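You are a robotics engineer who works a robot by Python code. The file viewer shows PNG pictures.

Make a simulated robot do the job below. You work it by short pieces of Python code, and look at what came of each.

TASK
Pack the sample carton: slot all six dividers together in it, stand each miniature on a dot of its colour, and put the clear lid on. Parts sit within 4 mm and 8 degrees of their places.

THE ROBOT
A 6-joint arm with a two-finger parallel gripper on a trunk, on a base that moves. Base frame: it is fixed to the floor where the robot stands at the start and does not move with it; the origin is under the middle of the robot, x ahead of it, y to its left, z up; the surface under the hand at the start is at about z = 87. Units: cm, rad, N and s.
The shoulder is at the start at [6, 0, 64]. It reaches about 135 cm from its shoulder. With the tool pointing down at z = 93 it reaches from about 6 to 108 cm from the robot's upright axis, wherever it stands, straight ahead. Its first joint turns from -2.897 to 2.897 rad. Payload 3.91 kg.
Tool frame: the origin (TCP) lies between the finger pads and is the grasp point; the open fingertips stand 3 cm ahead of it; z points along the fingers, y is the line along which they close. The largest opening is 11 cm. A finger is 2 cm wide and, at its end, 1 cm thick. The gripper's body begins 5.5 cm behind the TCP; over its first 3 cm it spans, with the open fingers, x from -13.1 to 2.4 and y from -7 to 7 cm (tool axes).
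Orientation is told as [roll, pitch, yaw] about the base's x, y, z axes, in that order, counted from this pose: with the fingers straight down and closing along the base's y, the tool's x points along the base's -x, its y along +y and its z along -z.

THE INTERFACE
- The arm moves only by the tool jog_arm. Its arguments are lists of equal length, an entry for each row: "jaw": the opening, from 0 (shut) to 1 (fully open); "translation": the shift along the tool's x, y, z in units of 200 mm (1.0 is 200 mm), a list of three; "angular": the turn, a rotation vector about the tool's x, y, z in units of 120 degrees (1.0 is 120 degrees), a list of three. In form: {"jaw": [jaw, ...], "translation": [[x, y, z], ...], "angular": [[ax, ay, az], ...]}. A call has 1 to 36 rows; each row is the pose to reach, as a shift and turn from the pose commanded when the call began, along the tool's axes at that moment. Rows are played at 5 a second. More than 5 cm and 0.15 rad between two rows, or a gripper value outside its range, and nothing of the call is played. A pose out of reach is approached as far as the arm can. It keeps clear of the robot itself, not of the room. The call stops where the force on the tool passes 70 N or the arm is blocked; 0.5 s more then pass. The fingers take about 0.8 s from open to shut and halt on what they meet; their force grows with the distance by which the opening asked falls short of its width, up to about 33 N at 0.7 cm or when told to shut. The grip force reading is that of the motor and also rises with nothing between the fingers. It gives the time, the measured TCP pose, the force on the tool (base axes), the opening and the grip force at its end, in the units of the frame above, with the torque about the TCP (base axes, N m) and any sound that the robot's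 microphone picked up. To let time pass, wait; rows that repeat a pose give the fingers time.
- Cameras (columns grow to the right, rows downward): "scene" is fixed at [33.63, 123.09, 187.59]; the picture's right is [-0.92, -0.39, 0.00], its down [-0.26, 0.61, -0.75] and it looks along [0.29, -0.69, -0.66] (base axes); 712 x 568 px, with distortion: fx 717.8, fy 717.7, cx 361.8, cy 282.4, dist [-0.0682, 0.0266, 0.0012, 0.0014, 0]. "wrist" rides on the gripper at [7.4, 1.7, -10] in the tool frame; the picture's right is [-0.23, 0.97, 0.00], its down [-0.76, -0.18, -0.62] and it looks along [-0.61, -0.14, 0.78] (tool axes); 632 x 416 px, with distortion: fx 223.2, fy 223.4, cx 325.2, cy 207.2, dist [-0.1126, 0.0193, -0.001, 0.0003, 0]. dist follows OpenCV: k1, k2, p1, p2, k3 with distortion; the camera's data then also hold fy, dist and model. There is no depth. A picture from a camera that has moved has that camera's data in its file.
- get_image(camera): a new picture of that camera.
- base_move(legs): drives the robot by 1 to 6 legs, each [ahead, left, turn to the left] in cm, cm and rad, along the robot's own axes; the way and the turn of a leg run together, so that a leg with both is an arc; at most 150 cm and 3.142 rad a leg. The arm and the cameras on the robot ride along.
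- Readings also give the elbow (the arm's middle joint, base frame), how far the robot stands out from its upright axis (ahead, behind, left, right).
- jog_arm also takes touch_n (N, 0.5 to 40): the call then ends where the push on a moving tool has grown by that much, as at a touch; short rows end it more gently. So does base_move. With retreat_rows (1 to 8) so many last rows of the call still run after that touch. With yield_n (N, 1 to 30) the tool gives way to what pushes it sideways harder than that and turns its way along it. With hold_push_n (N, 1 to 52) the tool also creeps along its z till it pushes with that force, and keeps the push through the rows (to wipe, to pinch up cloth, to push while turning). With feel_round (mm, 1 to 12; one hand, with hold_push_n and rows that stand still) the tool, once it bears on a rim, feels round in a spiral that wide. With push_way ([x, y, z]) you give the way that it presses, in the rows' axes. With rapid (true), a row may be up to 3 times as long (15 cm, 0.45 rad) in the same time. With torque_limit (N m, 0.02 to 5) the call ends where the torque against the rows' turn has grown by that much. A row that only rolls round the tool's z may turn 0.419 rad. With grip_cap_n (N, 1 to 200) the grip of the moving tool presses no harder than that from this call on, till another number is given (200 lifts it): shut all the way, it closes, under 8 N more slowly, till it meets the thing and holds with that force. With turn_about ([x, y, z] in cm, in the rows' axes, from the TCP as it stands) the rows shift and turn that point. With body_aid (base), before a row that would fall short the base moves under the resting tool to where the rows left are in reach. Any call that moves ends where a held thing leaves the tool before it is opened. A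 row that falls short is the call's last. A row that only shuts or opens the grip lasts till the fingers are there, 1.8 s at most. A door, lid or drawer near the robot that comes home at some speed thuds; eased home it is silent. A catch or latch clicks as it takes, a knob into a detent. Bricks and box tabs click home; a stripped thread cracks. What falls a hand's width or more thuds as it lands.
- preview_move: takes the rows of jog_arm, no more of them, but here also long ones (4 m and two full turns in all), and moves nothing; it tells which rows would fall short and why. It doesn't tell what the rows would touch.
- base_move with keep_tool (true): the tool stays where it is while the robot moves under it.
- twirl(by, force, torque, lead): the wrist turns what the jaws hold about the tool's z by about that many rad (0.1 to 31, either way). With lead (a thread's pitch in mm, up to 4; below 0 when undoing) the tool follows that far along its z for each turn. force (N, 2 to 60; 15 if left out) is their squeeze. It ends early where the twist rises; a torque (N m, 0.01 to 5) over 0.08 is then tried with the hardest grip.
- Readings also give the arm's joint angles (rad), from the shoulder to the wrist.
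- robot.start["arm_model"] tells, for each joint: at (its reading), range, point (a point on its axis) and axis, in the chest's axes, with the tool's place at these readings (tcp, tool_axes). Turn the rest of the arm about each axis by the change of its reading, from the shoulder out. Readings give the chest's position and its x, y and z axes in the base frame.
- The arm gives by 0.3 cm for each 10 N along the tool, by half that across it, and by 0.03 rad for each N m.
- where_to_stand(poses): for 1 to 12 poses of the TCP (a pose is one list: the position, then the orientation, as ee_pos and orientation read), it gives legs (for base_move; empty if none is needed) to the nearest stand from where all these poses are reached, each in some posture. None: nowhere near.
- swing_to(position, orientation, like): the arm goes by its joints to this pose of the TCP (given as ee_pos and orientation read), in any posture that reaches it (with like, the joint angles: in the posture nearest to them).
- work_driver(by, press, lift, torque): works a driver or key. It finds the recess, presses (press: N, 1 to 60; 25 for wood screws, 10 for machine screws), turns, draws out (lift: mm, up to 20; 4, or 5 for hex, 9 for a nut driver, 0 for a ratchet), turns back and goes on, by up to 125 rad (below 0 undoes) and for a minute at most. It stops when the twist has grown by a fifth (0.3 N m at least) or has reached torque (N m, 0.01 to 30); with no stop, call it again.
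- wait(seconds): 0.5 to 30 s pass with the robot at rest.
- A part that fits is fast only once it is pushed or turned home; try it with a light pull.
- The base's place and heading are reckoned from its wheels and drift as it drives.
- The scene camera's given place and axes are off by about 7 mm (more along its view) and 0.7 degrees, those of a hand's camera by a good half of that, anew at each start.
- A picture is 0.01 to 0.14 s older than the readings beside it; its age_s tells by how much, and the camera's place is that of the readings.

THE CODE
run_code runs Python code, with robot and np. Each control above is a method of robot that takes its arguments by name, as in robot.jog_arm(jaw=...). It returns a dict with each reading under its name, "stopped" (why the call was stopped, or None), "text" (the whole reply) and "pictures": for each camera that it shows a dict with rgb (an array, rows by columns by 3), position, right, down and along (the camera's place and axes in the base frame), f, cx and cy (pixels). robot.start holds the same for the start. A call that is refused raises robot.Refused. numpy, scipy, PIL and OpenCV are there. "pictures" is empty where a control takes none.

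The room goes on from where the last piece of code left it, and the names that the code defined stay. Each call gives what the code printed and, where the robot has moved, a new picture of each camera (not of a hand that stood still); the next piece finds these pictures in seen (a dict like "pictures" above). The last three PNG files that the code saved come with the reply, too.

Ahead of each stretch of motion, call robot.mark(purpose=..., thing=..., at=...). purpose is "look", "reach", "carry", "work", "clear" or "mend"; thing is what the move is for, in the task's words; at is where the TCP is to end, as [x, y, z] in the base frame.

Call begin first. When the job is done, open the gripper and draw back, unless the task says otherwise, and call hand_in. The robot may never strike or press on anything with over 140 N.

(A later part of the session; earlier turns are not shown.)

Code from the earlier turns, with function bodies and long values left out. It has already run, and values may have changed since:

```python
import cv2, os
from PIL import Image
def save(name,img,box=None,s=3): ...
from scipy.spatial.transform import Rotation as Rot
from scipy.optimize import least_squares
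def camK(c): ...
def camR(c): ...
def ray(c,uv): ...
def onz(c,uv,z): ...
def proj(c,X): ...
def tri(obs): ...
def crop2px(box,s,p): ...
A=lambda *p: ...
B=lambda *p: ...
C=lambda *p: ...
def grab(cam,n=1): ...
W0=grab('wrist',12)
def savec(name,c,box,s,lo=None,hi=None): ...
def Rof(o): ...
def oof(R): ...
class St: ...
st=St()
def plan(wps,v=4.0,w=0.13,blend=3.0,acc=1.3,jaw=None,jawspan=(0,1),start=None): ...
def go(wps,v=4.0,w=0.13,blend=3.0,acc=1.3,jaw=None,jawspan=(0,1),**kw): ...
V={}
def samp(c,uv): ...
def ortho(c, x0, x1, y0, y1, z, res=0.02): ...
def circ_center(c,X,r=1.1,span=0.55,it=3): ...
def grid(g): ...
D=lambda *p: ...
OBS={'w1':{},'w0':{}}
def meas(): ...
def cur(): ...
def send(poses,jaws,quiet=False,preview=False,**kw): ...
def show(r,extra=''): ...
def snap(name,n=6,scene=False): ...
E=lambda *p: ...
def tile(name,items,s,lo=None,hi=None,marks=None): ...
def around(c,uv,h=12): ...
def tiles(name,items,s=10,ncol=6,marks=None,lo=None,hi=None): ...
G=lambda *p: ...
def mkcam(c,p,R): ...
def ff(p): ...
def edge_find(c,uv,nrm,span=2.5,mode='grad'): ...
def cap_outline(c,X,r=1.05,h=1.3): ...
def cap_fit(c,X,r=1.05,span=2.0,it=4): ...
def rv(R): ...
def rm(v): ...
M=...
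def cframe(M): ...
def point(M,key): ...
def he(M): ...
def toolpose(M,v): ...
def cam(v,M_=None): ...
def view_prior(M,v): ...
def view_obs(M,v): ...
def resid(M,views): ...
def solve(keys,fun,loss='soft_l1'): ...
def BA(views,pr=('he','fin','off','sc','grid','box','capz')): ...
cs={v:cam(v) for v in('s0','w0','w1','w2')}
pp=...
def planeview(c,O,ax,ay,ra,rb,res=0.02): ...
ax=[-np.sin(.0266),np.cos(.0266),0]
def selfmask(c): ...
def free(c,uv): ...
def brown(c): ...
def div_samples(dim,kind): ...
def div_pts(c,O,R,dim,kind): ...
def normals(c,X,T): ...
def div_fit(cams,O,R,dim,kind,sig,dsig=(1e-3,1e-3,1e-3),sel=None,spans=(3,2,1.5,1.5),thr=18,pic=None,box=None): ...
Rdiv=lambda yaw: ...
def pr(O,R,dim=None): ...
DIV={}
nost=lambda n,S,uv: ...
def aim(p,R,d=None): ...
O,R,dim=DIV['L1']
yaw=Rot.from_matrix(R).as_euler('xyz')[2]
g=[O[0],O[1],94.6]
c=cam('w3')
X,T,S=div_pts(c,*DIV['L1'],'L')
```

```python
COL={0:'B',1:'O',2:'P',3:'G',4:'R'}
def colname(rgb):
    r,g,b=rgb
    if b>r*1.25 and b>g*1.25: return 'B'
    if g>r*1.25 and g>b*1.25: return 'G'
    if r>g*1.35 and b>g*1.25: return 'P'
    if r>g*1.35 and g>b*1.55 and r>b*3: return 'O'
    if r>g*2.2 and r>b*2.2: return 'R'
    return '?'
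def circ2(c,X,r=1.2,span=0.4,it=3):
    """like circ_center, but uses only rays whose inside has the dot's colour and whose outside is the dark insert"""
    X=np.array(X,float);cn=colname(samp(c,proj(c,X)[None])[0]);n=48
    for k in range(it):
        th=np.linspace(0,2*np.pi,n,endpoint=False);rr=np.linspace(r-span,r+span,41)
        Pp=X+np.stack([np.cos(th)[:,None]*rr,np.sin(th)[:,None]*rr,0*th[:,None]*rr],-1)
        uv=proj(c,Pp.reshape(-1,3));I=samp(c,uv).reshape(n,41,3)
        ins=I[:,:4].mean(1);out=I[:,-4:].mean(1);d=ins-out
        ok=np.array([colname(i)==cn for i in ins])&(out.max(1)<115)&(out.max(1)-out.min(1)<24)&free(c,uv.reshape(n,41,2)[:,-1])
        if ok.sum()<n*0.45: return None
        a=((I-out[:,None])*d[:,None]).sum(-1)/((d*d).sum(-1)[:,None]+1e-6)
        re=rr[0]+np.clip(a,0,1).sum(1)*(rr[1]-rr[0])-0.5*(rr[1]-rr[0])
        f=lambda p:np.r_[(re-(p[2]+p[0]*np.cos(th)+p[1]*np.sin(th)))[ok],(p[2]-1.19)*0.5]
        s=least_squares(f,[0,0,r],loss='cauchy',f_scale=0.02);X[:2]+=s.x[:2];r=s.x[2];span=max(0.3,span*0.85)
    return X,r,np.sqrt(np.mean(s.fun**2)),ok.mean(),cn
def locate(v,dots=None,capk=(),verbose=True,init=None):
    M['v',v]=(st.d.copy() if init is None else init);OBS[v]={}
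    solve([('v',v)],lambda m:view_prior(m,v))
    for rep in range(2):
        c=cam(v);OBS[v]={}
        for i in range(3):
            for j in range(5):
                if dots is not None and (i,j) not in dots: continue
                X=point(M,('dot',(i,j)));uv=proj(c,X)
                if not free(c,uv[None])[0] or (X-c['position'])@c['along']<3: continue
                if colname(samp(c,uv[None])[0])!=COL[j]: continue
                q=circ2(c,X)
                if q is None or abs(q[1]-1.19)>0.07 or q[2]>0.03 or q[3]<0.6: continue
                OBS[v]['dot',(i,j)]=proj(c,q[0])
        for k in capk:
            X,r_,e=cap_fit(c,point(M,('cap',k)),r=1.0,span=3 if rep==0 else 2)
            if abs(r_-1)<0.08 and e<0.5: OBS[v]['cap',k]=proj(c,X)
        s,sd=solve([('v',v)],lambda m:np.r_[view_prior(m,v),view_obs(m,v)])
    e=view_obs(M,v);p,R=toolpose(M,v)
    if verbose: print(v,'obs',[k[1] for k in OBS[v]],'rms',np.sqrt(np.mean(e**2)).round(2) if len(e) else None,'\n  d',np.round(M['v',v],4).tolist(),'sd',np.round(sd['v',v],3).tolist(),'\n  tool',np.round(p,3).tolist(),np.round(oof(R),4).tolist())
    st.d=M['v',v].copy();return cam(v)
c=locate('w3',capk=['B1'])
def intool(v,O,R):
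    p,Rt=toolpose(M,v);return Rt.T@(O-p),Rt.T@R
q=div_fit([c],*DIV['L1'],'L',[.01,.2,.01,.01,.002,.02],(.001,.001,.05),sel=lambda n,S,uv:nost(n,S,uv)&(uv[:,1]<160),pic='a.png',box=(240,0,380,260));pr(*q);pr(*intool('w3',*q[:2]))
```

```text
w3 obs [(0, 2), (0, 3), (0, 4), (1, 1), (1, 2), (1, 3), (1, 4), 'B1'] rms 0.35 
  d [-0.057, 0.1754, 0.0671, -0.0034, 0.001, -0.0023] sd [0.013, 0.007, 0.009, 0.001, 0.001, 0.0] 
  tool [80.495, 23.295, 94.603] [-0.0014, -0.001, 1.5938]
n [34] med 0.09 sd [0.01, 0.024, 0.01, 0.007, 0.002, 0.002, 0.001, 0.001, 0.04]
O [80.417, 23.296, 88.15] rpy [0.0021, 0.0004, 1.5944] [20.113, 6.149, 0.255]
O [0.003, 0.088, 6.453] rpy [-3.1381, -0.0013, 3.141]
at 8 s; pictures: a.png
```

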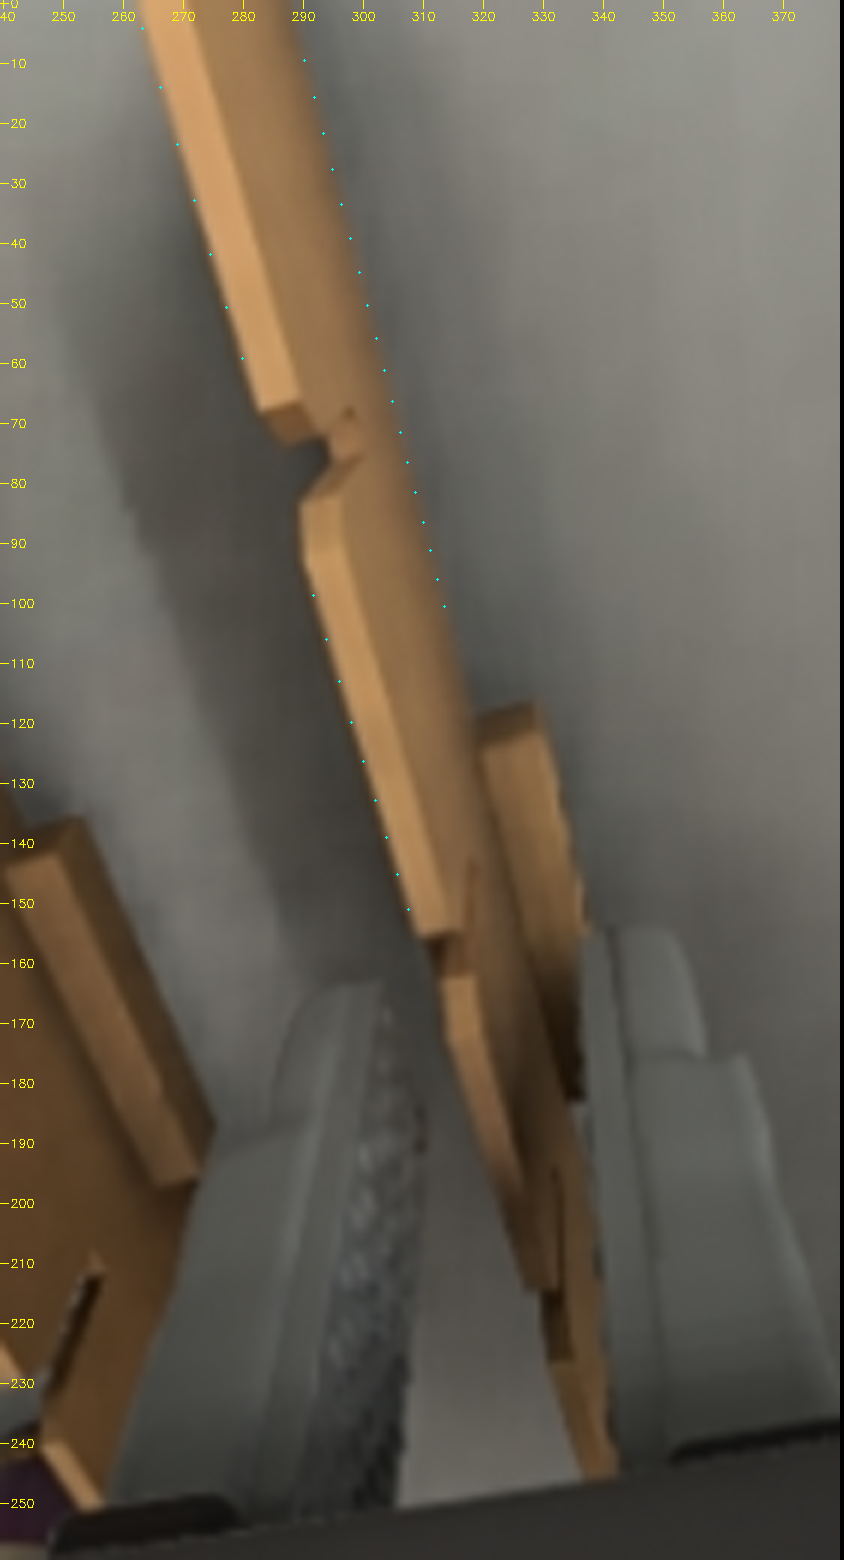

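```python
p,R=cur()
r=send([(p+[-0.06,0,0],R)]*3,[0,0,0])
c=snap('w4');c=locate('w4',capk=['B1'])
o,Rz=cframe(M);pit=M['grid'][4];cyaw=M['grid'][3]
gB=o+Rz@[pit/2,0,0]
if 0.0<=r['gripper_width']<0.6 and r['grasp_force']>10:
    robot.mark(purpose='carry',thing='long divider',at=[gB[0],gB[1],94.9])
    ya=[0,0,np.pi/2+cyaw]
    r=go([aim([80.43,23.3,106],ya),aim([gB[0],gB[1],106],ya),aim([gB[0],gB[1],102.3],ya)],v=3.5,blend=[1.5,2.0])
    c=snap('w5',scene=True);c=locate('w5')
    tile('a.png',[(c,(150,0,500,270))],4)
```

```text
t 8.5 pos [80.42, 23.35, 94.59] ori [0.001, -0.002, 1.595] F [0.3, -0.2, -0.4] T [0.01, 0.0, 0.01] w 0.19 gf 32.8 stop None 
   mean force [0.47, 0.24, -0.15]
w4 cam in tool [ 7.42  1.68 -9.95] [-0.4789, -0.6026, 1.7215]
w4 cam in tool [  7.16   1.72 -10.03] [-0.479, -0.5984, 1.7242]
w4 obs [(0, 2), (0, 3), (0, 4), (1, 1), (1, 2), (1, 3), (1, 4), 'B1'] rms 0.35 
  d [-0.0776, 0.1773, 0.0667, -0.0038, 0.0017, -0.0019] sd [0.013, 0.007, 0.009, 0.001, 0.001, 0.0] 
  tool [80.415, 23.297, 94.603] [-0.0007, -0.0006, 1.5942]
t 11.2 pos [66.59, 22.92, 102.42] ori [0.001, -0.002, 1.595] F [-0.2, -0.6, -0.5] T [0.02, 0.0, -0.04] w 0.19 gf 32.9 stop None 
w5 cam in tool [ 7.28  1.71 -9.98] [-0.4758, -0.6042, 1.723]
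w5 cam in tool [  7.11   1.71 -10.19] [-0.4753, -0.602, 1.7284]
w5 obs [(0, 0), (0, 1), (0, 2), (0, 3), (0, 4), (1, 0), (1, 1), (1, 2), (1, 3)] rms 0.38 
  d [-0.0694, 0.2022, 0.1108, -0.0029, 0.0019, -0.0037] sd [0.017, 0.016, 0.016, 0.001, 0.001, 0.001] 
  tool [66.522, 22.973, 102.344] [0.0002, -0.0009, 1.5956]
at 11 s; pictures: scene, wrist, a.png
```

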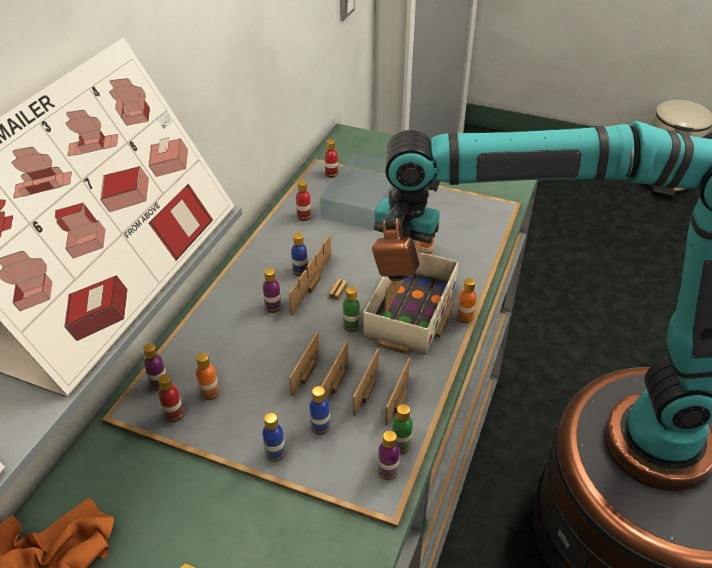

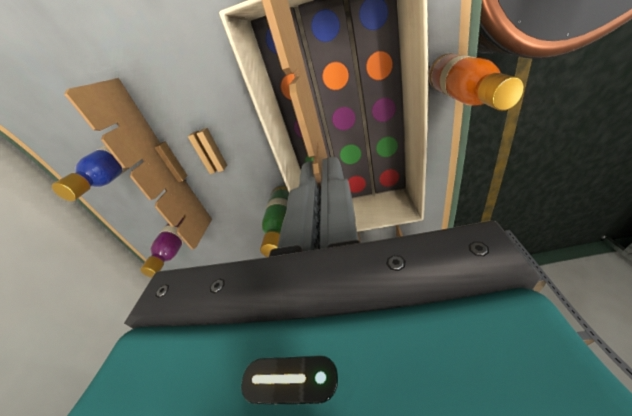

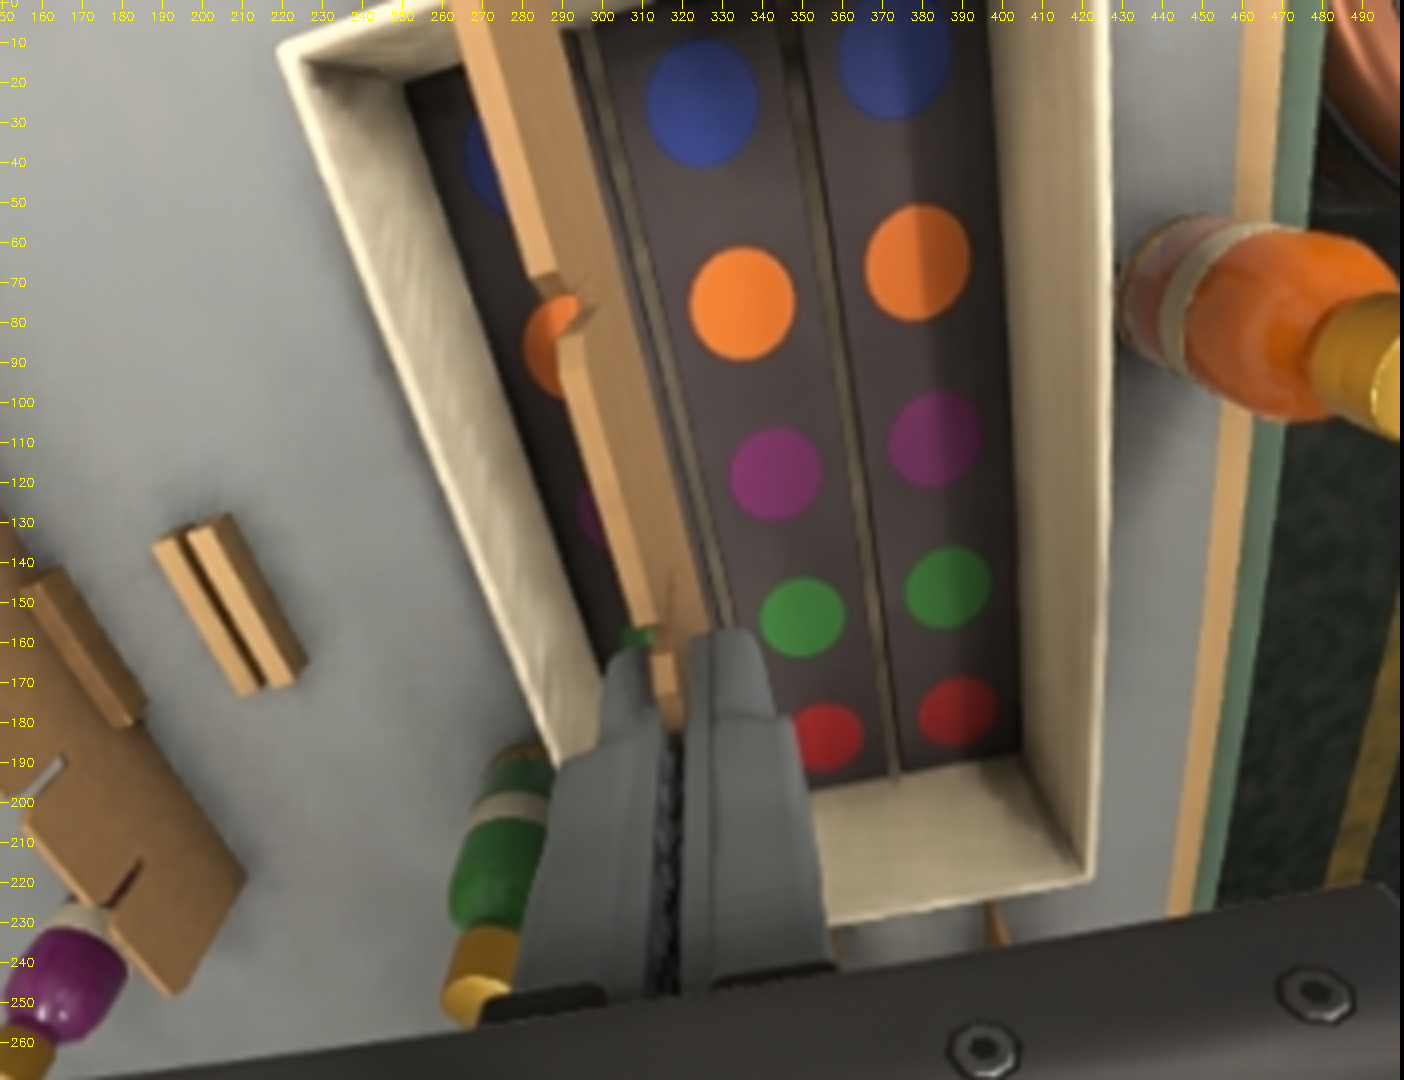

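```python
OBS['w5']['cor',(1,-1)]=np.array([218.3,11.6]);OBS['w5']['cor',(-1,1)]=np.array([423.3,219.6])
X,r_,e=cap_fit(cam('w5'),point(M,('cap','O2')),1.0,4);print(X,r_,e);OBS['w5']['cap','O2']=proj(cam('w5'),X)
for k in('B1','P1'):
    X,r_,e=cap_fit(cam('w5'),point(M,('cap',k)),1.0,2);print(X,r_,e);OBS['w5']['cap',k]=proj(cam('w5'),X)
VIEWS=['s0','w0','w1','w2','w3','w5']
BA(VIEWS)
c=locate('w4',capk=['B1'],init=M['v','w4']);st.d=M['v','w5'].copy()
cs={v:cam(v) for v in VIEWS}
for k in('L1','L2'):
    vs=('w2','w3','w1','w0','s0')+(('w5',) if k=='L2' else ())
    DIV[k]=div_fit([cs[v] for v in vs],*DIV[k],'L',[.3,.3,.3,.05,.002,.02],(.2,.2,.05),sel=nost);pr(*DIV[k])
Ot,Rt=intool('w4',*DIV['L1'][:2]);pr(Ot,Rt)
p,R=toolpose(M,'w5')
q=div_fit([cs['w5']],p+R@Ot,R@Rt,DIV['L1'][2],'L',[.01,.2,.01,.02,.002,.02],(.001,.001,.02),sel=lambda n,S,uv:(uv[:,1]<160),pic='a.png',box=(240,0,380,200));pr(*q);pr(*intool('w5',*q[:2]))
o,Rz=cframe(M)
Image.fromarray(np.vstack([planeview(cs[v],o+[0,0,M['grid'][2]],-Rz[:,1],Rz[:,0],(-11,11),(-3.5,3.5),0.015) for v in('w5','w1')])).save('b.png')
for v,ys in(('w5',(-8,-4,0,2)),('w1',(-6,0,6))):
  for y in ys:
    xs=np.arange(-2.6,-1.45,0.05)
    for sg in(1,-1):
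        I=np.mean([samp(cs[v],proj(cs[v],o+np.c_[sg*xs,0*xs+y+dy,0*xs+M['grid'][2]]@Rz.T)) for dy in np.linspace(-.5,.5,9)],0);print(v,y,sg,I[:,1].astype(int))
print(xs)
```

```text
[53.9  20.44 97.72] 1.024455056002267 0.3028899907093447
[90.57 20.56 97.72] 1.0204590271979677 0.12727814904628743
[90.72 32.86 97.72] 0.9919936251182372 0.39566787746754317
rms 0.5239684770885991
he [-0.2063, 0.175, 0.0351, 0.0031, -0.0011, 0.0012] +- [0.037, 0.023, 0.08, 0.001, 0.001, 0.002]
fin [0.9745, 3.0036, 0.1407] +- [0.014, 0.049, 0.021]
off [-0.0392, 0.1731, 0.0726, -0.0024, 0.0015, -0.002] +- [0.051, 0.053, 0.051, 0.002, 0.002, 0.002]
sc [-0.1418, 0.4125, 1.1036, 0.0054, 0.0055, -0.0032] +- [0.253, 0.263, 0.27, 0.001, 0.001, 0.002]
grid [64.4843, 22.9035, 89.1881, 0.0267, 4.0855] +- [0.043, 0.054, 0.108, 0.002, 0.008]
box [6.3861, 10.4542, 94.9231, -0.0225, 0.0236] +- [0.018, 0.026, 0.104, 0.012, 0.014]
capz [97.7095] +- [0.1]
('v', 'w0') [0.0332, 0.1618, 0.0293, -0.0005, -0.0003, -0.0015] +- [0.055, 0.058, 0.054, 0.001, 0.001, 0.001]
('v', 'w1') [-0.0352, 0.1379, 0.0871, -0.0029, 0.0031, -0.0038] +- [0.043, 0.043, 0.043, 0.001, 0.001, 0.001]
('v', 'w2') [-0.0998, 0.1923, 0.0678, -0.0044, 0.0024, -0.0007] +- [0.045, 0.044, 0.042, 0.001, 0.001, 0.001]
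('v', 'w3') [-0.0474, 0.1873, 0.0692, -0.0033, 0.0012, -0.002] +- [0.044, 0.044, 0.045, 0.001, 0.001, 0.001]
('v', 'w5') [-0.0508, 0.212, 0.1217, -0.0031, 0.0024, -0.0038] +- [0.042, 0.044, 0.041, 0.001, 0.001, 0.001]
s0 obs rms 0.47 []
w0 obs rms 0.57 []
w1 obs rms 0.47 []
w2 obs rms 0.4 []
w3 obs rms 0.36 []
w5 obs rms 0.43 []
w4 obs [(0, 2), (0, 3), (0, 4), (1, 1), (1, 2), (1, 3), (1, 4), 'B1'] rms 0.33 
  d [-0.0677, 0.1894, 0.0691, -0.0037, 0.0019, -0.0016] sd [0.012, 0.007, 0.009, 0.001, 0.001, 0.0] 
  tool [80.424, 23.309, 94.606] [-0.0004, -0.0007, 1.5945]
n [111, 43, 81, 74, 110] med 0.27 sd [0.018, 0.016, 0.028, 0.005, 0.002, 0.001, 0.049, 0.038, 0.03]
O [80.421, 23.33, 88.162] rpy [0.0082, 0.0011, 1.5941] [20.14, 6.169, 0.218]
n [60, 60, 72, 58, 111, 111] med 0.47 sd [0.012, 0.02, 0.025, 0.005, 0.002, 0.001, 0.032, 0.03, 0.031]
O [86.46, 23.49, 88.054] rpy [-0.0013, -0.0042, 1.595] [20.111, 6.144, 0.293]
O [-0.016, 0.005, 6.444] rpy [-3.1329, -0.0018, -3.1411] 
n [47] med 0.1 sd [0.01, 0.013, 0.01, 0.003, 0.002, 0.001, 0.001, 0.001, 0.02]
O [66.476, 23.002, 95.912] rpy [0.0128, 0.0011, 1.5928] [20.14, 6.169, 0.218]
O [-0.016, 0.06, 6.443] rpy [-3.1295, -0.0018, -3.139] 
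w5 -8 1 [55 55 55 55 54 49 39 31 31 39 45 48 48 48 47 45 45 48 52 53 53 53 53]
w5 -8 -1 [116  99  79  67  63  59  53  51  56  66  73  76  76  75  71  64  59  61  64  66  66  66  66]
w5 -4 1 [66 66 67 67 66 62 54 47 49 62 74 78 78 77 74 70 68 67 69 71 71 71 71]
w5 -4 -1 [110  97  86  81  79  75  69  65  71  84  93  97  97  94  89  81  73  71  73  75  76  76  76]
w5 0 1 [63 64 64 64 62 57 50 48 53 62 71 77 78 78 74 69 64 63 64 64 65 64 64]
w5 0 -1 [100  91  82  77  73  69  65  65  71  78  84  88  88  86  80  72  68  69  71  72  73  73  73]
w5 2 1 [63 63 63 63 61 57 49 45 50 61 70 73 74 74 71 65 59 58 60 60 61 61 61]
w5 2 -1 [95 84 76 71 67 63 59 62 71 81 88 92 92 90 84 75 69 68 70 71 72 73 73]
w1 -6 1 [68 69 69 69 67 63 59 56 60 68 75 80 81 80 77 74 71 70 71 73 74 75 75]
w1 -6 -1 [73 73 73 72 70 67 66 68 73 79 83 85 84 81 77 72 68 67 67 68 69 69 69]
w1 0 1 [66 67 67 67 65 61 57 56 61 71 80 85 87 85 82 77 73 70 69 69 70 70 69]
w1 0 -1 [68 69 68 68 67 65 65 66 68 71 74 75 74 71 68 66 64 65 66 67 68 68 68]
w1 6 1 [65 65 65 64 62 58 54 53 57 63 70 74 76 74 72 68 65 62 61 60 60 61 61]
w1 6 -1 [58 58 58 58 57 57 57 58 59 61 63 63 62 61 60 59 60 62 64 66 67 68 68]
[-2.6  -2.55 -2.5  -2.45 -2.4  -2.35 -2.3  -2.25 -2.2  -2.15 -2.1  -2.05 -2.   -1.95 -1.9  -1.85 -1.8  -1.75 -1.7  -1.65 -1.6  -1.55 -1.5 ]
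at 11 s; pictures: a.png, b.png
```

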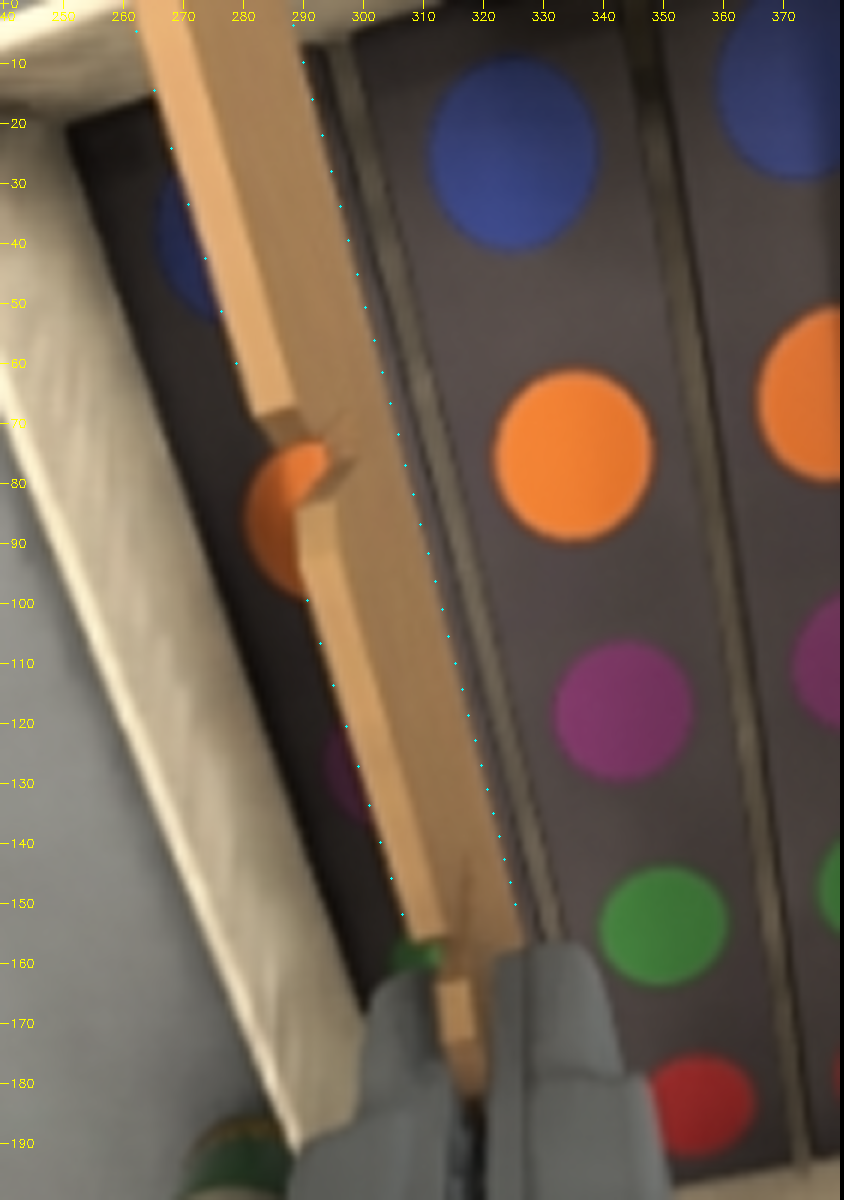

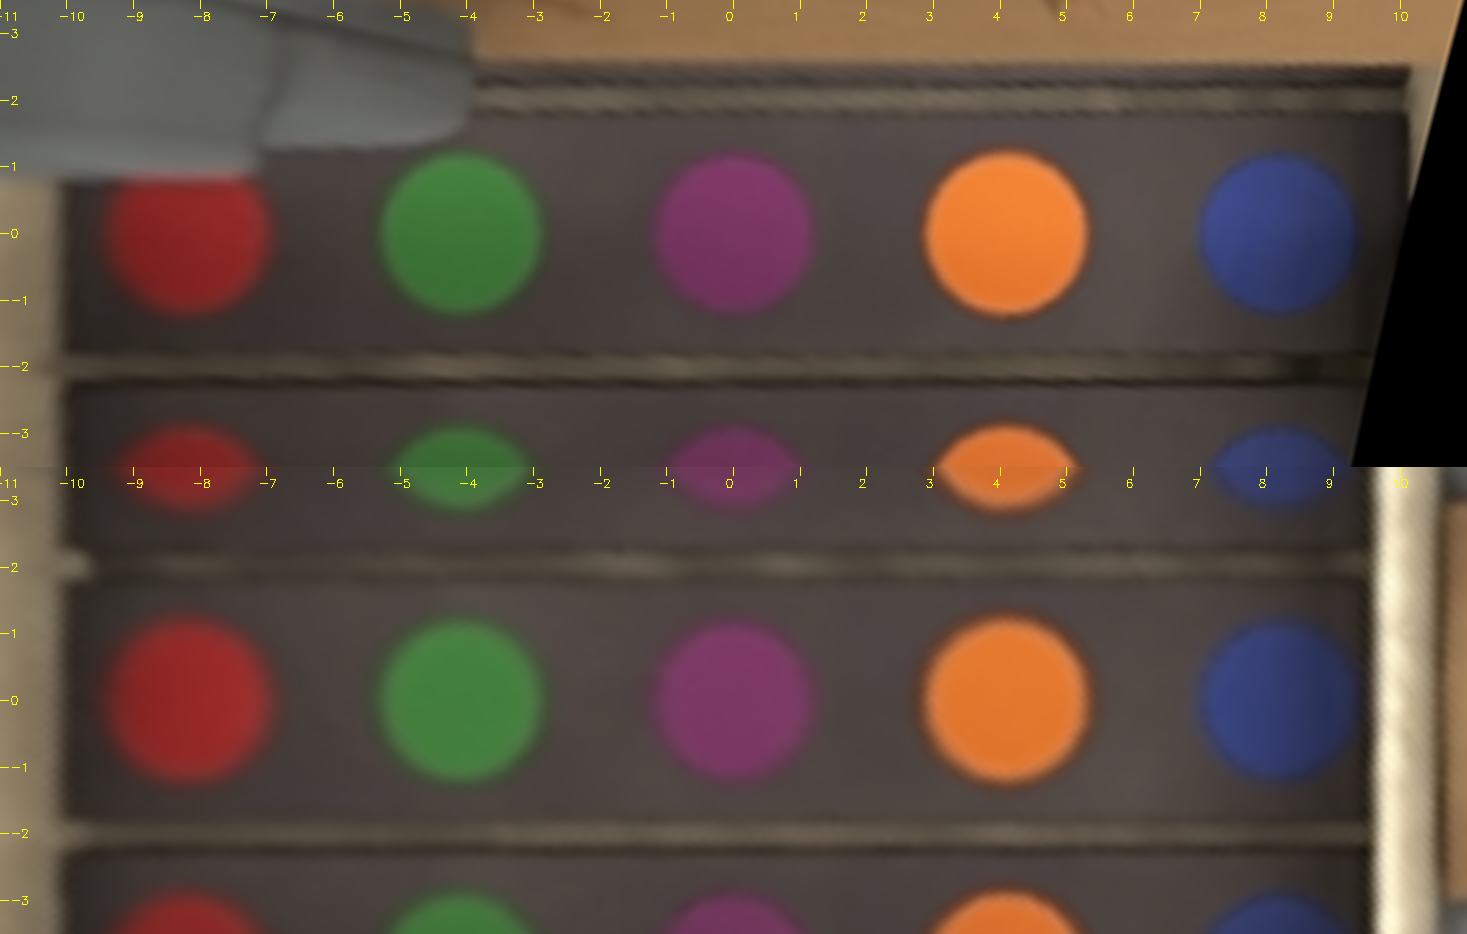

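```python
O,R,dim=q
print(dim)
ims=[]
for v,(O_,R_) in (('w5',q[:2]),('w4',DIV['L1'][:2]),('w2',DIV['L1'][:2])):
    ims.append(planeview(cam(v),O_+R_[:,2]*6.12,R_[:,0],R_[:,1],(-10.5,10.5),(-0.8,1.2),0.014))
ims.append(planeview(cam('w3'),DIV['L2'][0]+DIV['L2'][1][:,1]*0.125,DIV['L2'][1][:,0],[0,0,1],(-10.5,10.5),(-0.5,7),0.014))
ims.append(planeview(cam('w5'),DIV['L2'][0]+DIV['L2'][1][:,1]*0.125,DIV['L2'][1][:,0],[0,0,1],(-10.5,10.5),(-0.5,7),0.014))
Image.fromarray(np.vstack(ims)).save('a.png')
Image.fromarray(np.vstack([planeview(cs[v],o+[0,0,M['box'][2]],Rz[:,1],-Rz[:,0],(-11.5,11.5),(-7,7),0.02) for v in('w5','w1')])).save('b.png')
```

```text
[20.14  6.17  0.22]
at 11 s; pictures: a.png, b.png
```

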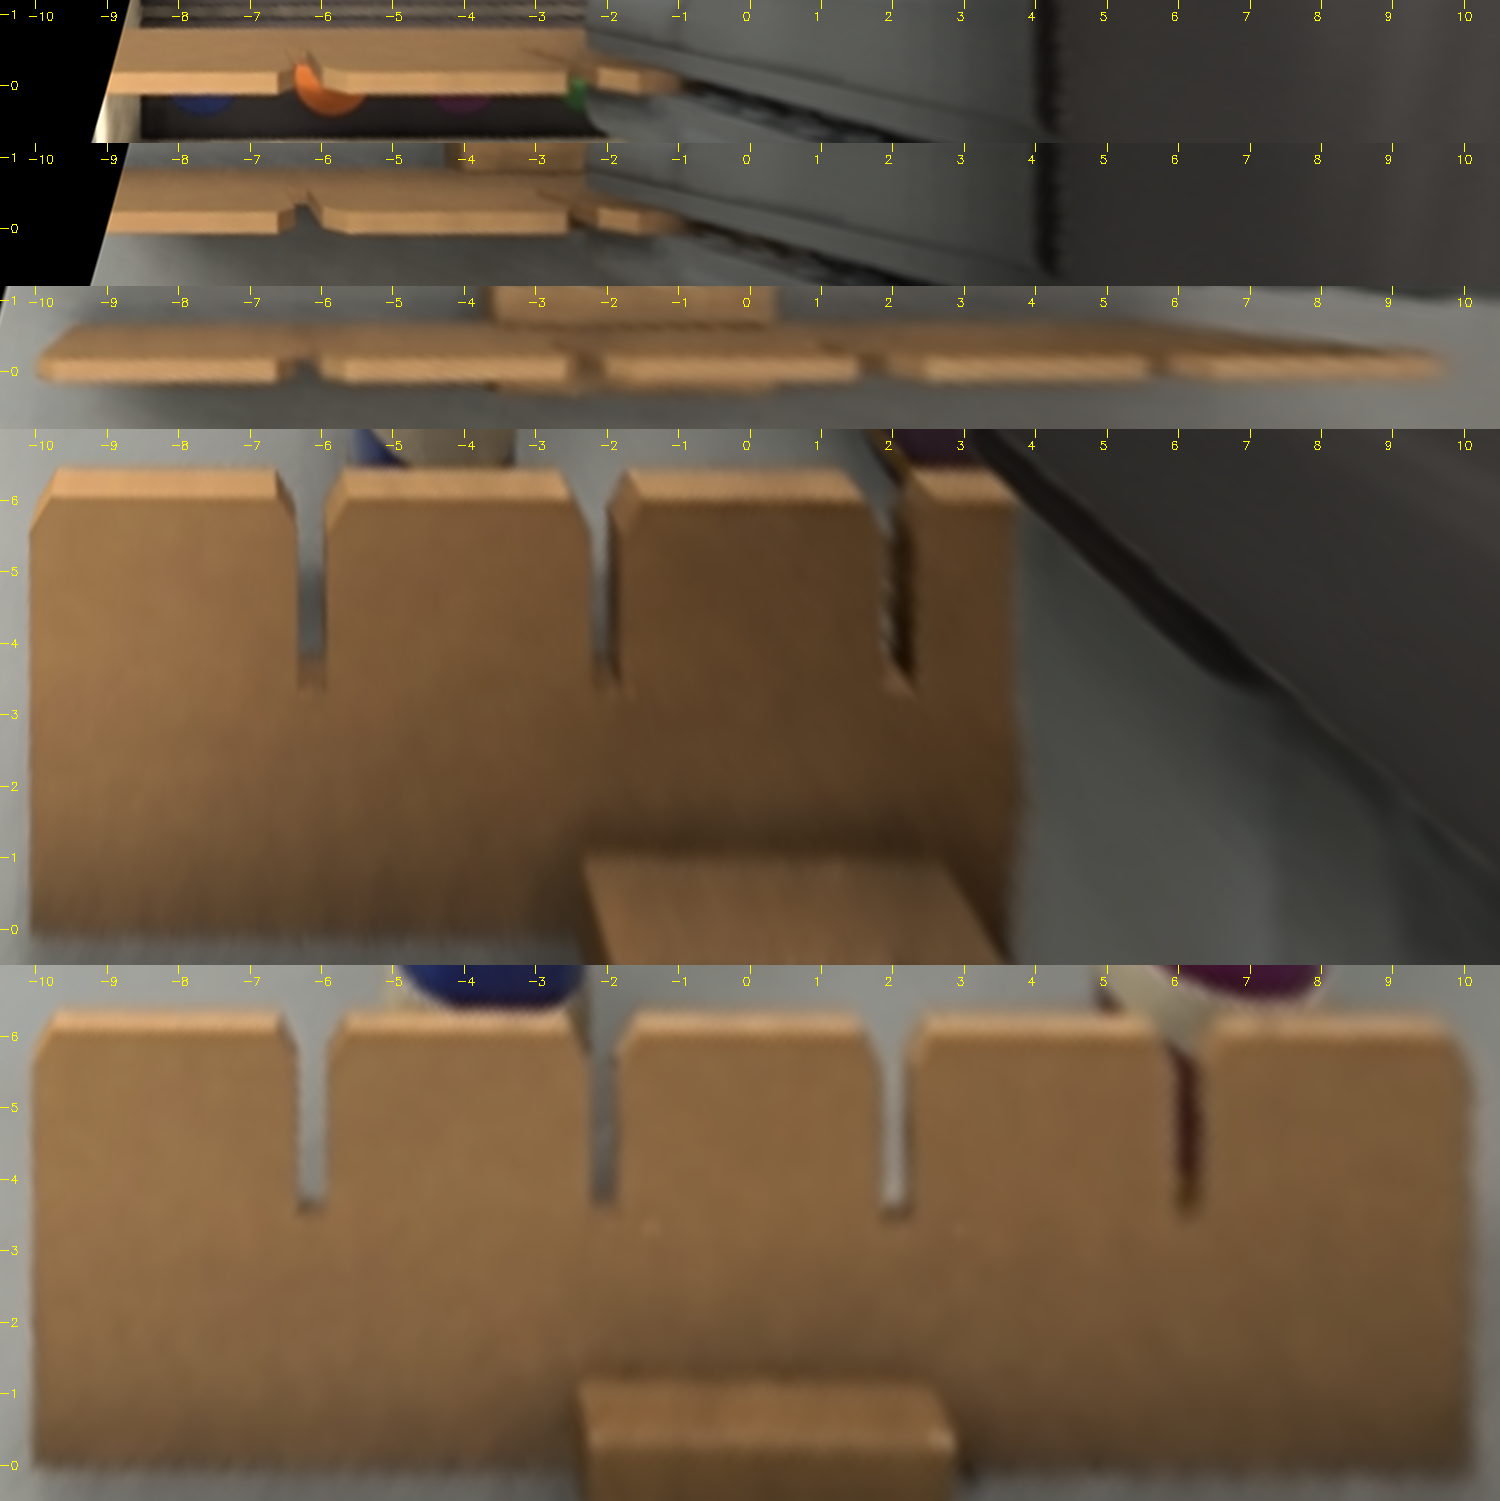

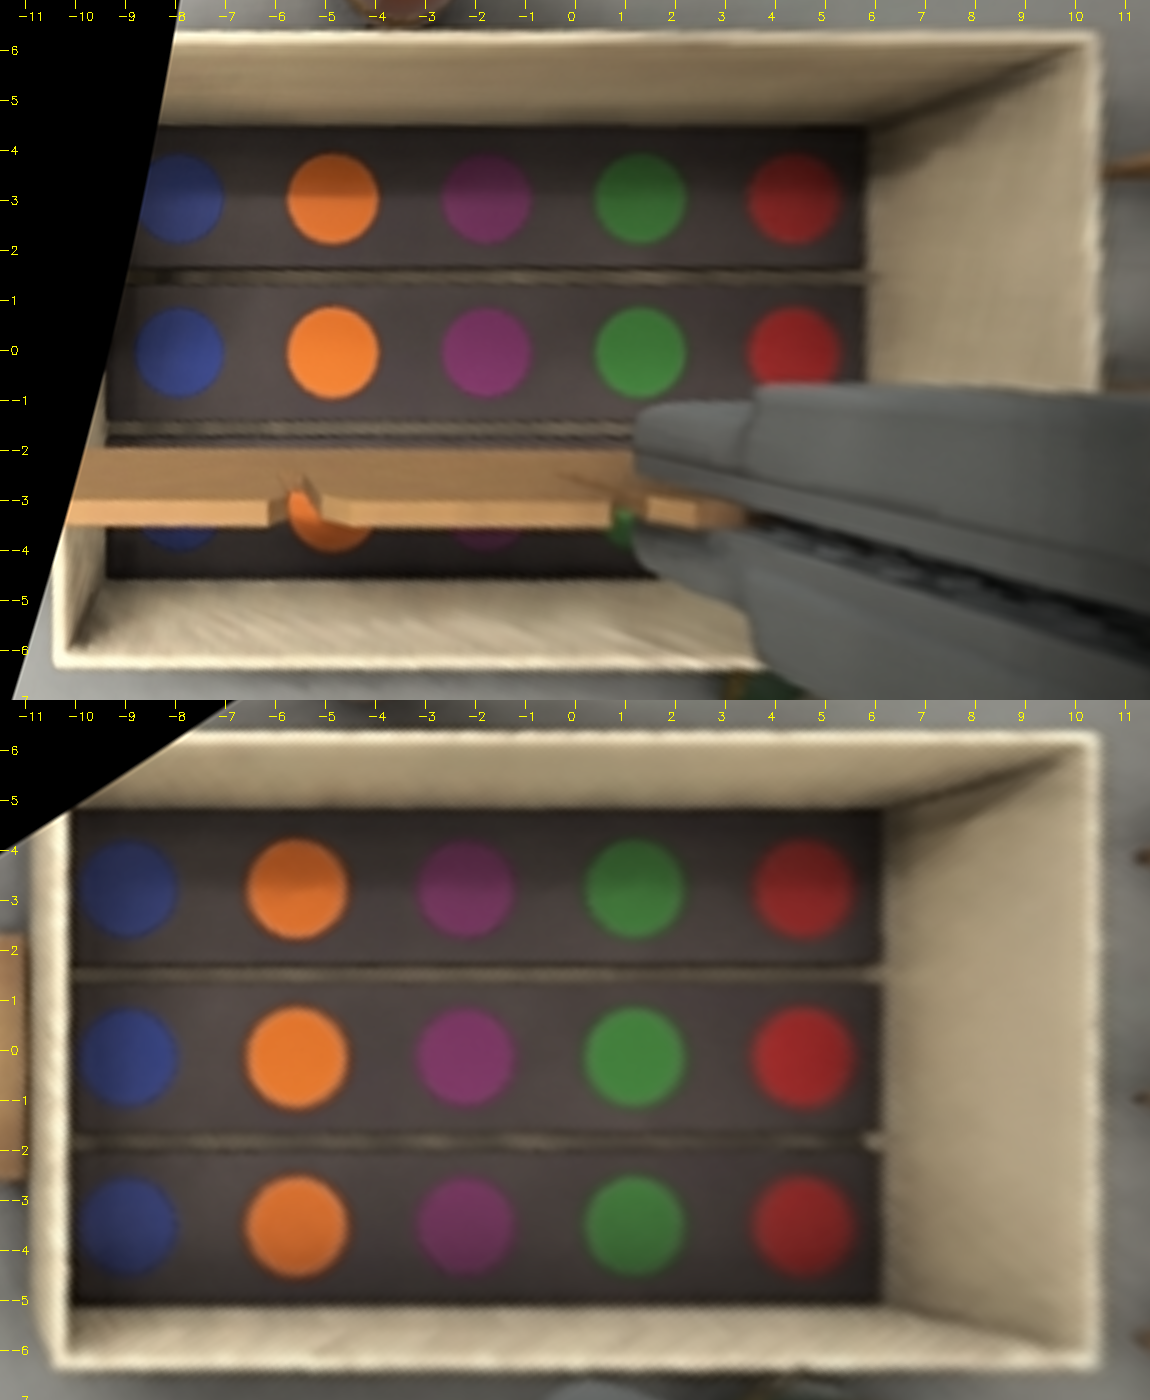

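```python
dimL=np.array([20.08,6.1,0.3])
def held_fit(v,Ot,Rt,dim,kind,pic=None,sig=[.01,.2,.01,.01,.002,.02]):
    p,R=toolpose(M,v)
    q=div_fit([cam(v)],p+R@Ot,R@Rt,dim,kind,sig,sel=lambda n,S,uv:(uv[:,1]<160),pic=pic,box=(240,0,380,200))
    a=intool(v,*q[:2]);pr(*a);return a
Rt0=np.diag([-1.,1,-1])
Ot,Rt=held_fit('w5',np.array([-0.016,0.03,6.44]),Rt0,dimL,'L')
def tool_for(O,R,Ot,Rt):
    Rtool=R@Rt.T;return np.array(O)-Rtool@Ot,Rtool
o,Rz=cframe(M);pit=M['grid'][4];cyaw=M['grid'][3]
tgt=lambda z:tool_for(o+Rz@[pit/2,0.01,z],Rdiv(np.pi/2+cyaw),Ot,Rt)
print(tgt(89.7)[0],oof(tgt(89.7)[1]).tolist())
r=go([aim(*tgt(95.5)),aim(*tgt(89.7))],v=0.5,acc=0.3,blend=0.05,touch_n=3)
c=snap('w6');c=locate('w6')
Ot2,Rt2=held_fit('w6',Ot,Rt,dimL,'L')
p,R=toolpose(M,'w6');print('in carton',Rz.T@(p+R@Ot2-o),Rot.from_matrix(Rz.T@R@Rt2).as_euler('xyz').tolist())
tile('a.png',[(c,(150,0,500,270))],4)
```

```text
n [47] med 0.1 sd [0.01, 0.009, 0.01, 0.001, 0.002, 0.001, 0.001, 0.001, 0.001]
O [-0.016, 0.02, 6.44] rpy [-3.1406, 0.0, -3.1392] 
[66.54 22.95 96.14] [-0.0010165553397889493, 1.4940538447749674e-05, 1.5998773635923107]
t 14.3 pos [66.58, 22.84, 96.09] ori [-0.007, -0.002, 1.604] F [-0.4, -0.6, -0.2] T [0.0, 0.01, -0.01] w 0.19 gf 33.2 stop None 
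w6 cam in tool [  7.23   1.83 -10.04] [-0.4801, -0.6039, 1.7234]
w6 cam in tool [  7.12   1.87 -10.11] [-0.4768, -0.6059, 1.7219]
w6 obs [(0, 1), (0, 2), (0, 3), (0, 4), (1, 0), (1, 1), (1, 2), (2, 0), (2, 1)] rms 0.96 
  d [-0.0574, 0.2157, 0.0639, -0.0011, -0.0024, 0.0007] sd [0.01, 0.008, 0.01, 0.001, 0.001, 0.0] 
  tool [66.533, 22.956, 96.082] [-0.0059, -0.0019, 1.6044]
n [38] med 0.15 sd [0.01, 0.009, 0.01, 0.001, 0.002, 0.002, 0.001, 0.001, 0.001]
O [-0.016, 0.031, 6.44] rpy [-3.1405, 0.0, -3.1409] 
in carton [ 2.06  0.03 89.64] [-0.0048899028877092965, -0.0018961078371499962, 1.5770586269528506]
at 14 s; pictures: scene, wrist, a.png
```

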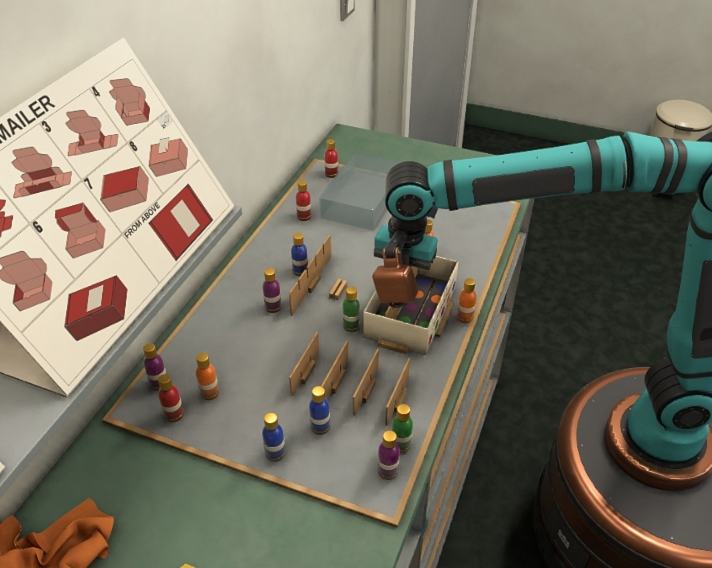

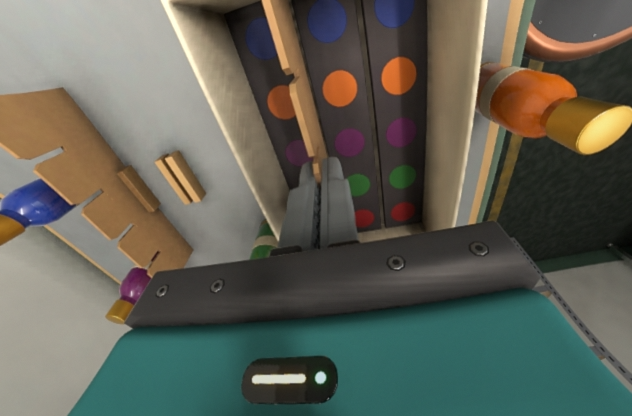

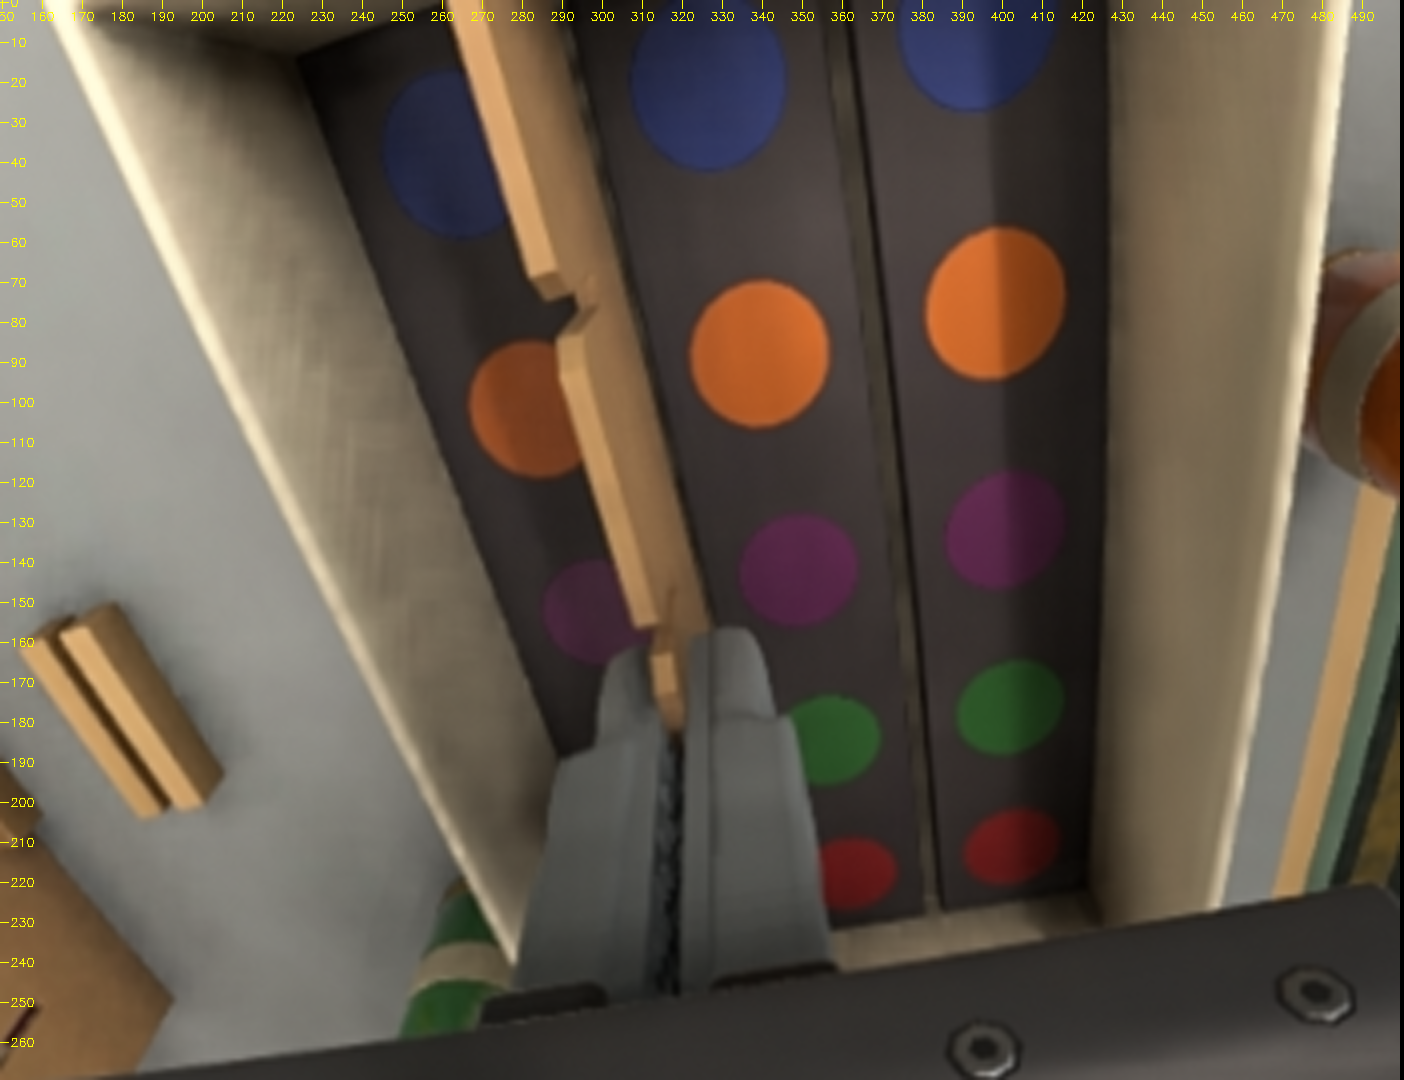

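```python
Rt=Rt0.copy();Ot=np.array([-0.016,0.025,6.44])
robot.mark(purpose='work',thing='long divider',at=tgt(88.45)[0].tolist())
r=go([aim(*tgt(89.4)),aim(*tgt(88.2))],v=0.2,acc=0.2,blend=0.05,touch_n=3)
c=snap('w7');V['w7']['usecmd']=r['stopped'] is None
c=locate('w7')
Ot2,Rt2=held_fit('w7',Ot,Rt,dimL,'L')
p,R=toolpose(M,'w7');print('in carton',Rz.T@(p+R@Ot-o),Rot.from_matrix(Rz.T@R@Rt2).as_euler('xyz').tolist())
tile('a.png',[(c,(150,0,500,270))],4)
```

```text
CMD RESET t: 15.6
ee_pos: [66.54, 22.99, 95.87]
orientation: [0.002, 0.002, 1.595]
force: [-0.4, 0.2, -0.1]
ft_torque: [-0.03, 0.01, -0.03]
gripper_width: 0.19
grasp_force: 32.5
joint angles: [-0.363, 0.089, 0.0, 1.676, 0.0, 1.377, -1.234]
elbow: [15.23, 3.58, 122.53]
joints allow a turn about the tool's z of: [4.189, -1.745]
robot x, y, heading: [0.06, -0.13, -0.002]
stands out: [72.4, 30.5, 36.2, 30.5]
ch
t 15.6 pos [66.54, 22.99, 95.87] ori [0.002, 0.002, 1.595] F [-0.4, 0.2, -0.1] T [-0.03, 0.01, -0.03] w 0.19 gf 32.5 stop stopped in row 4: the force on the tool changed by as much as was asked; the commanded pose now lies on the row's line, as far along as the tool got 
   stopped in row 4 the force on the tool changed by as much as was asked; the commanded pose now lies on the row's line, as far along as the tool got
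w7 cam in tool [ 7.51  1.71 -9.88] [-0.4796, -0.6029, 1.7232]
w7 cam in tool [ 7.51  1.71 -9.88] [-0.4796, -0.6029, 1.7232]
w7 obs [(0, 1), (0, 2), (0, 3), (0, 4), (1, 0), (1, 1), (1, 2), (2, 0), (2, 1)] rms 1.07 
  d [0.0596, -0.0381, -0.0605, 0.0001, 0.0008, 0.0012] sd [0.01, 0.008, 0.01, 0.001, 0.001, 0.0] 
  tool [66.6, 22.952, 95.81] [0.0028, 0.0019, 1.5962]
n [38] med 0.13 sd [0.01, 0.009, 0.01, 0.001, 0.002, 0.002, 0.001, 0.001, 0.001]
O [-0.016, 0.028, 6.44] rpy [-3.1404, 0.0, -3.1403] 
in carton [ 2.07 -0.   89.37] [0.003942516831965004, 0.0019054171131305253, 1.568151862242305]
at 16 s; pictures: scene, wrist, a.png
```

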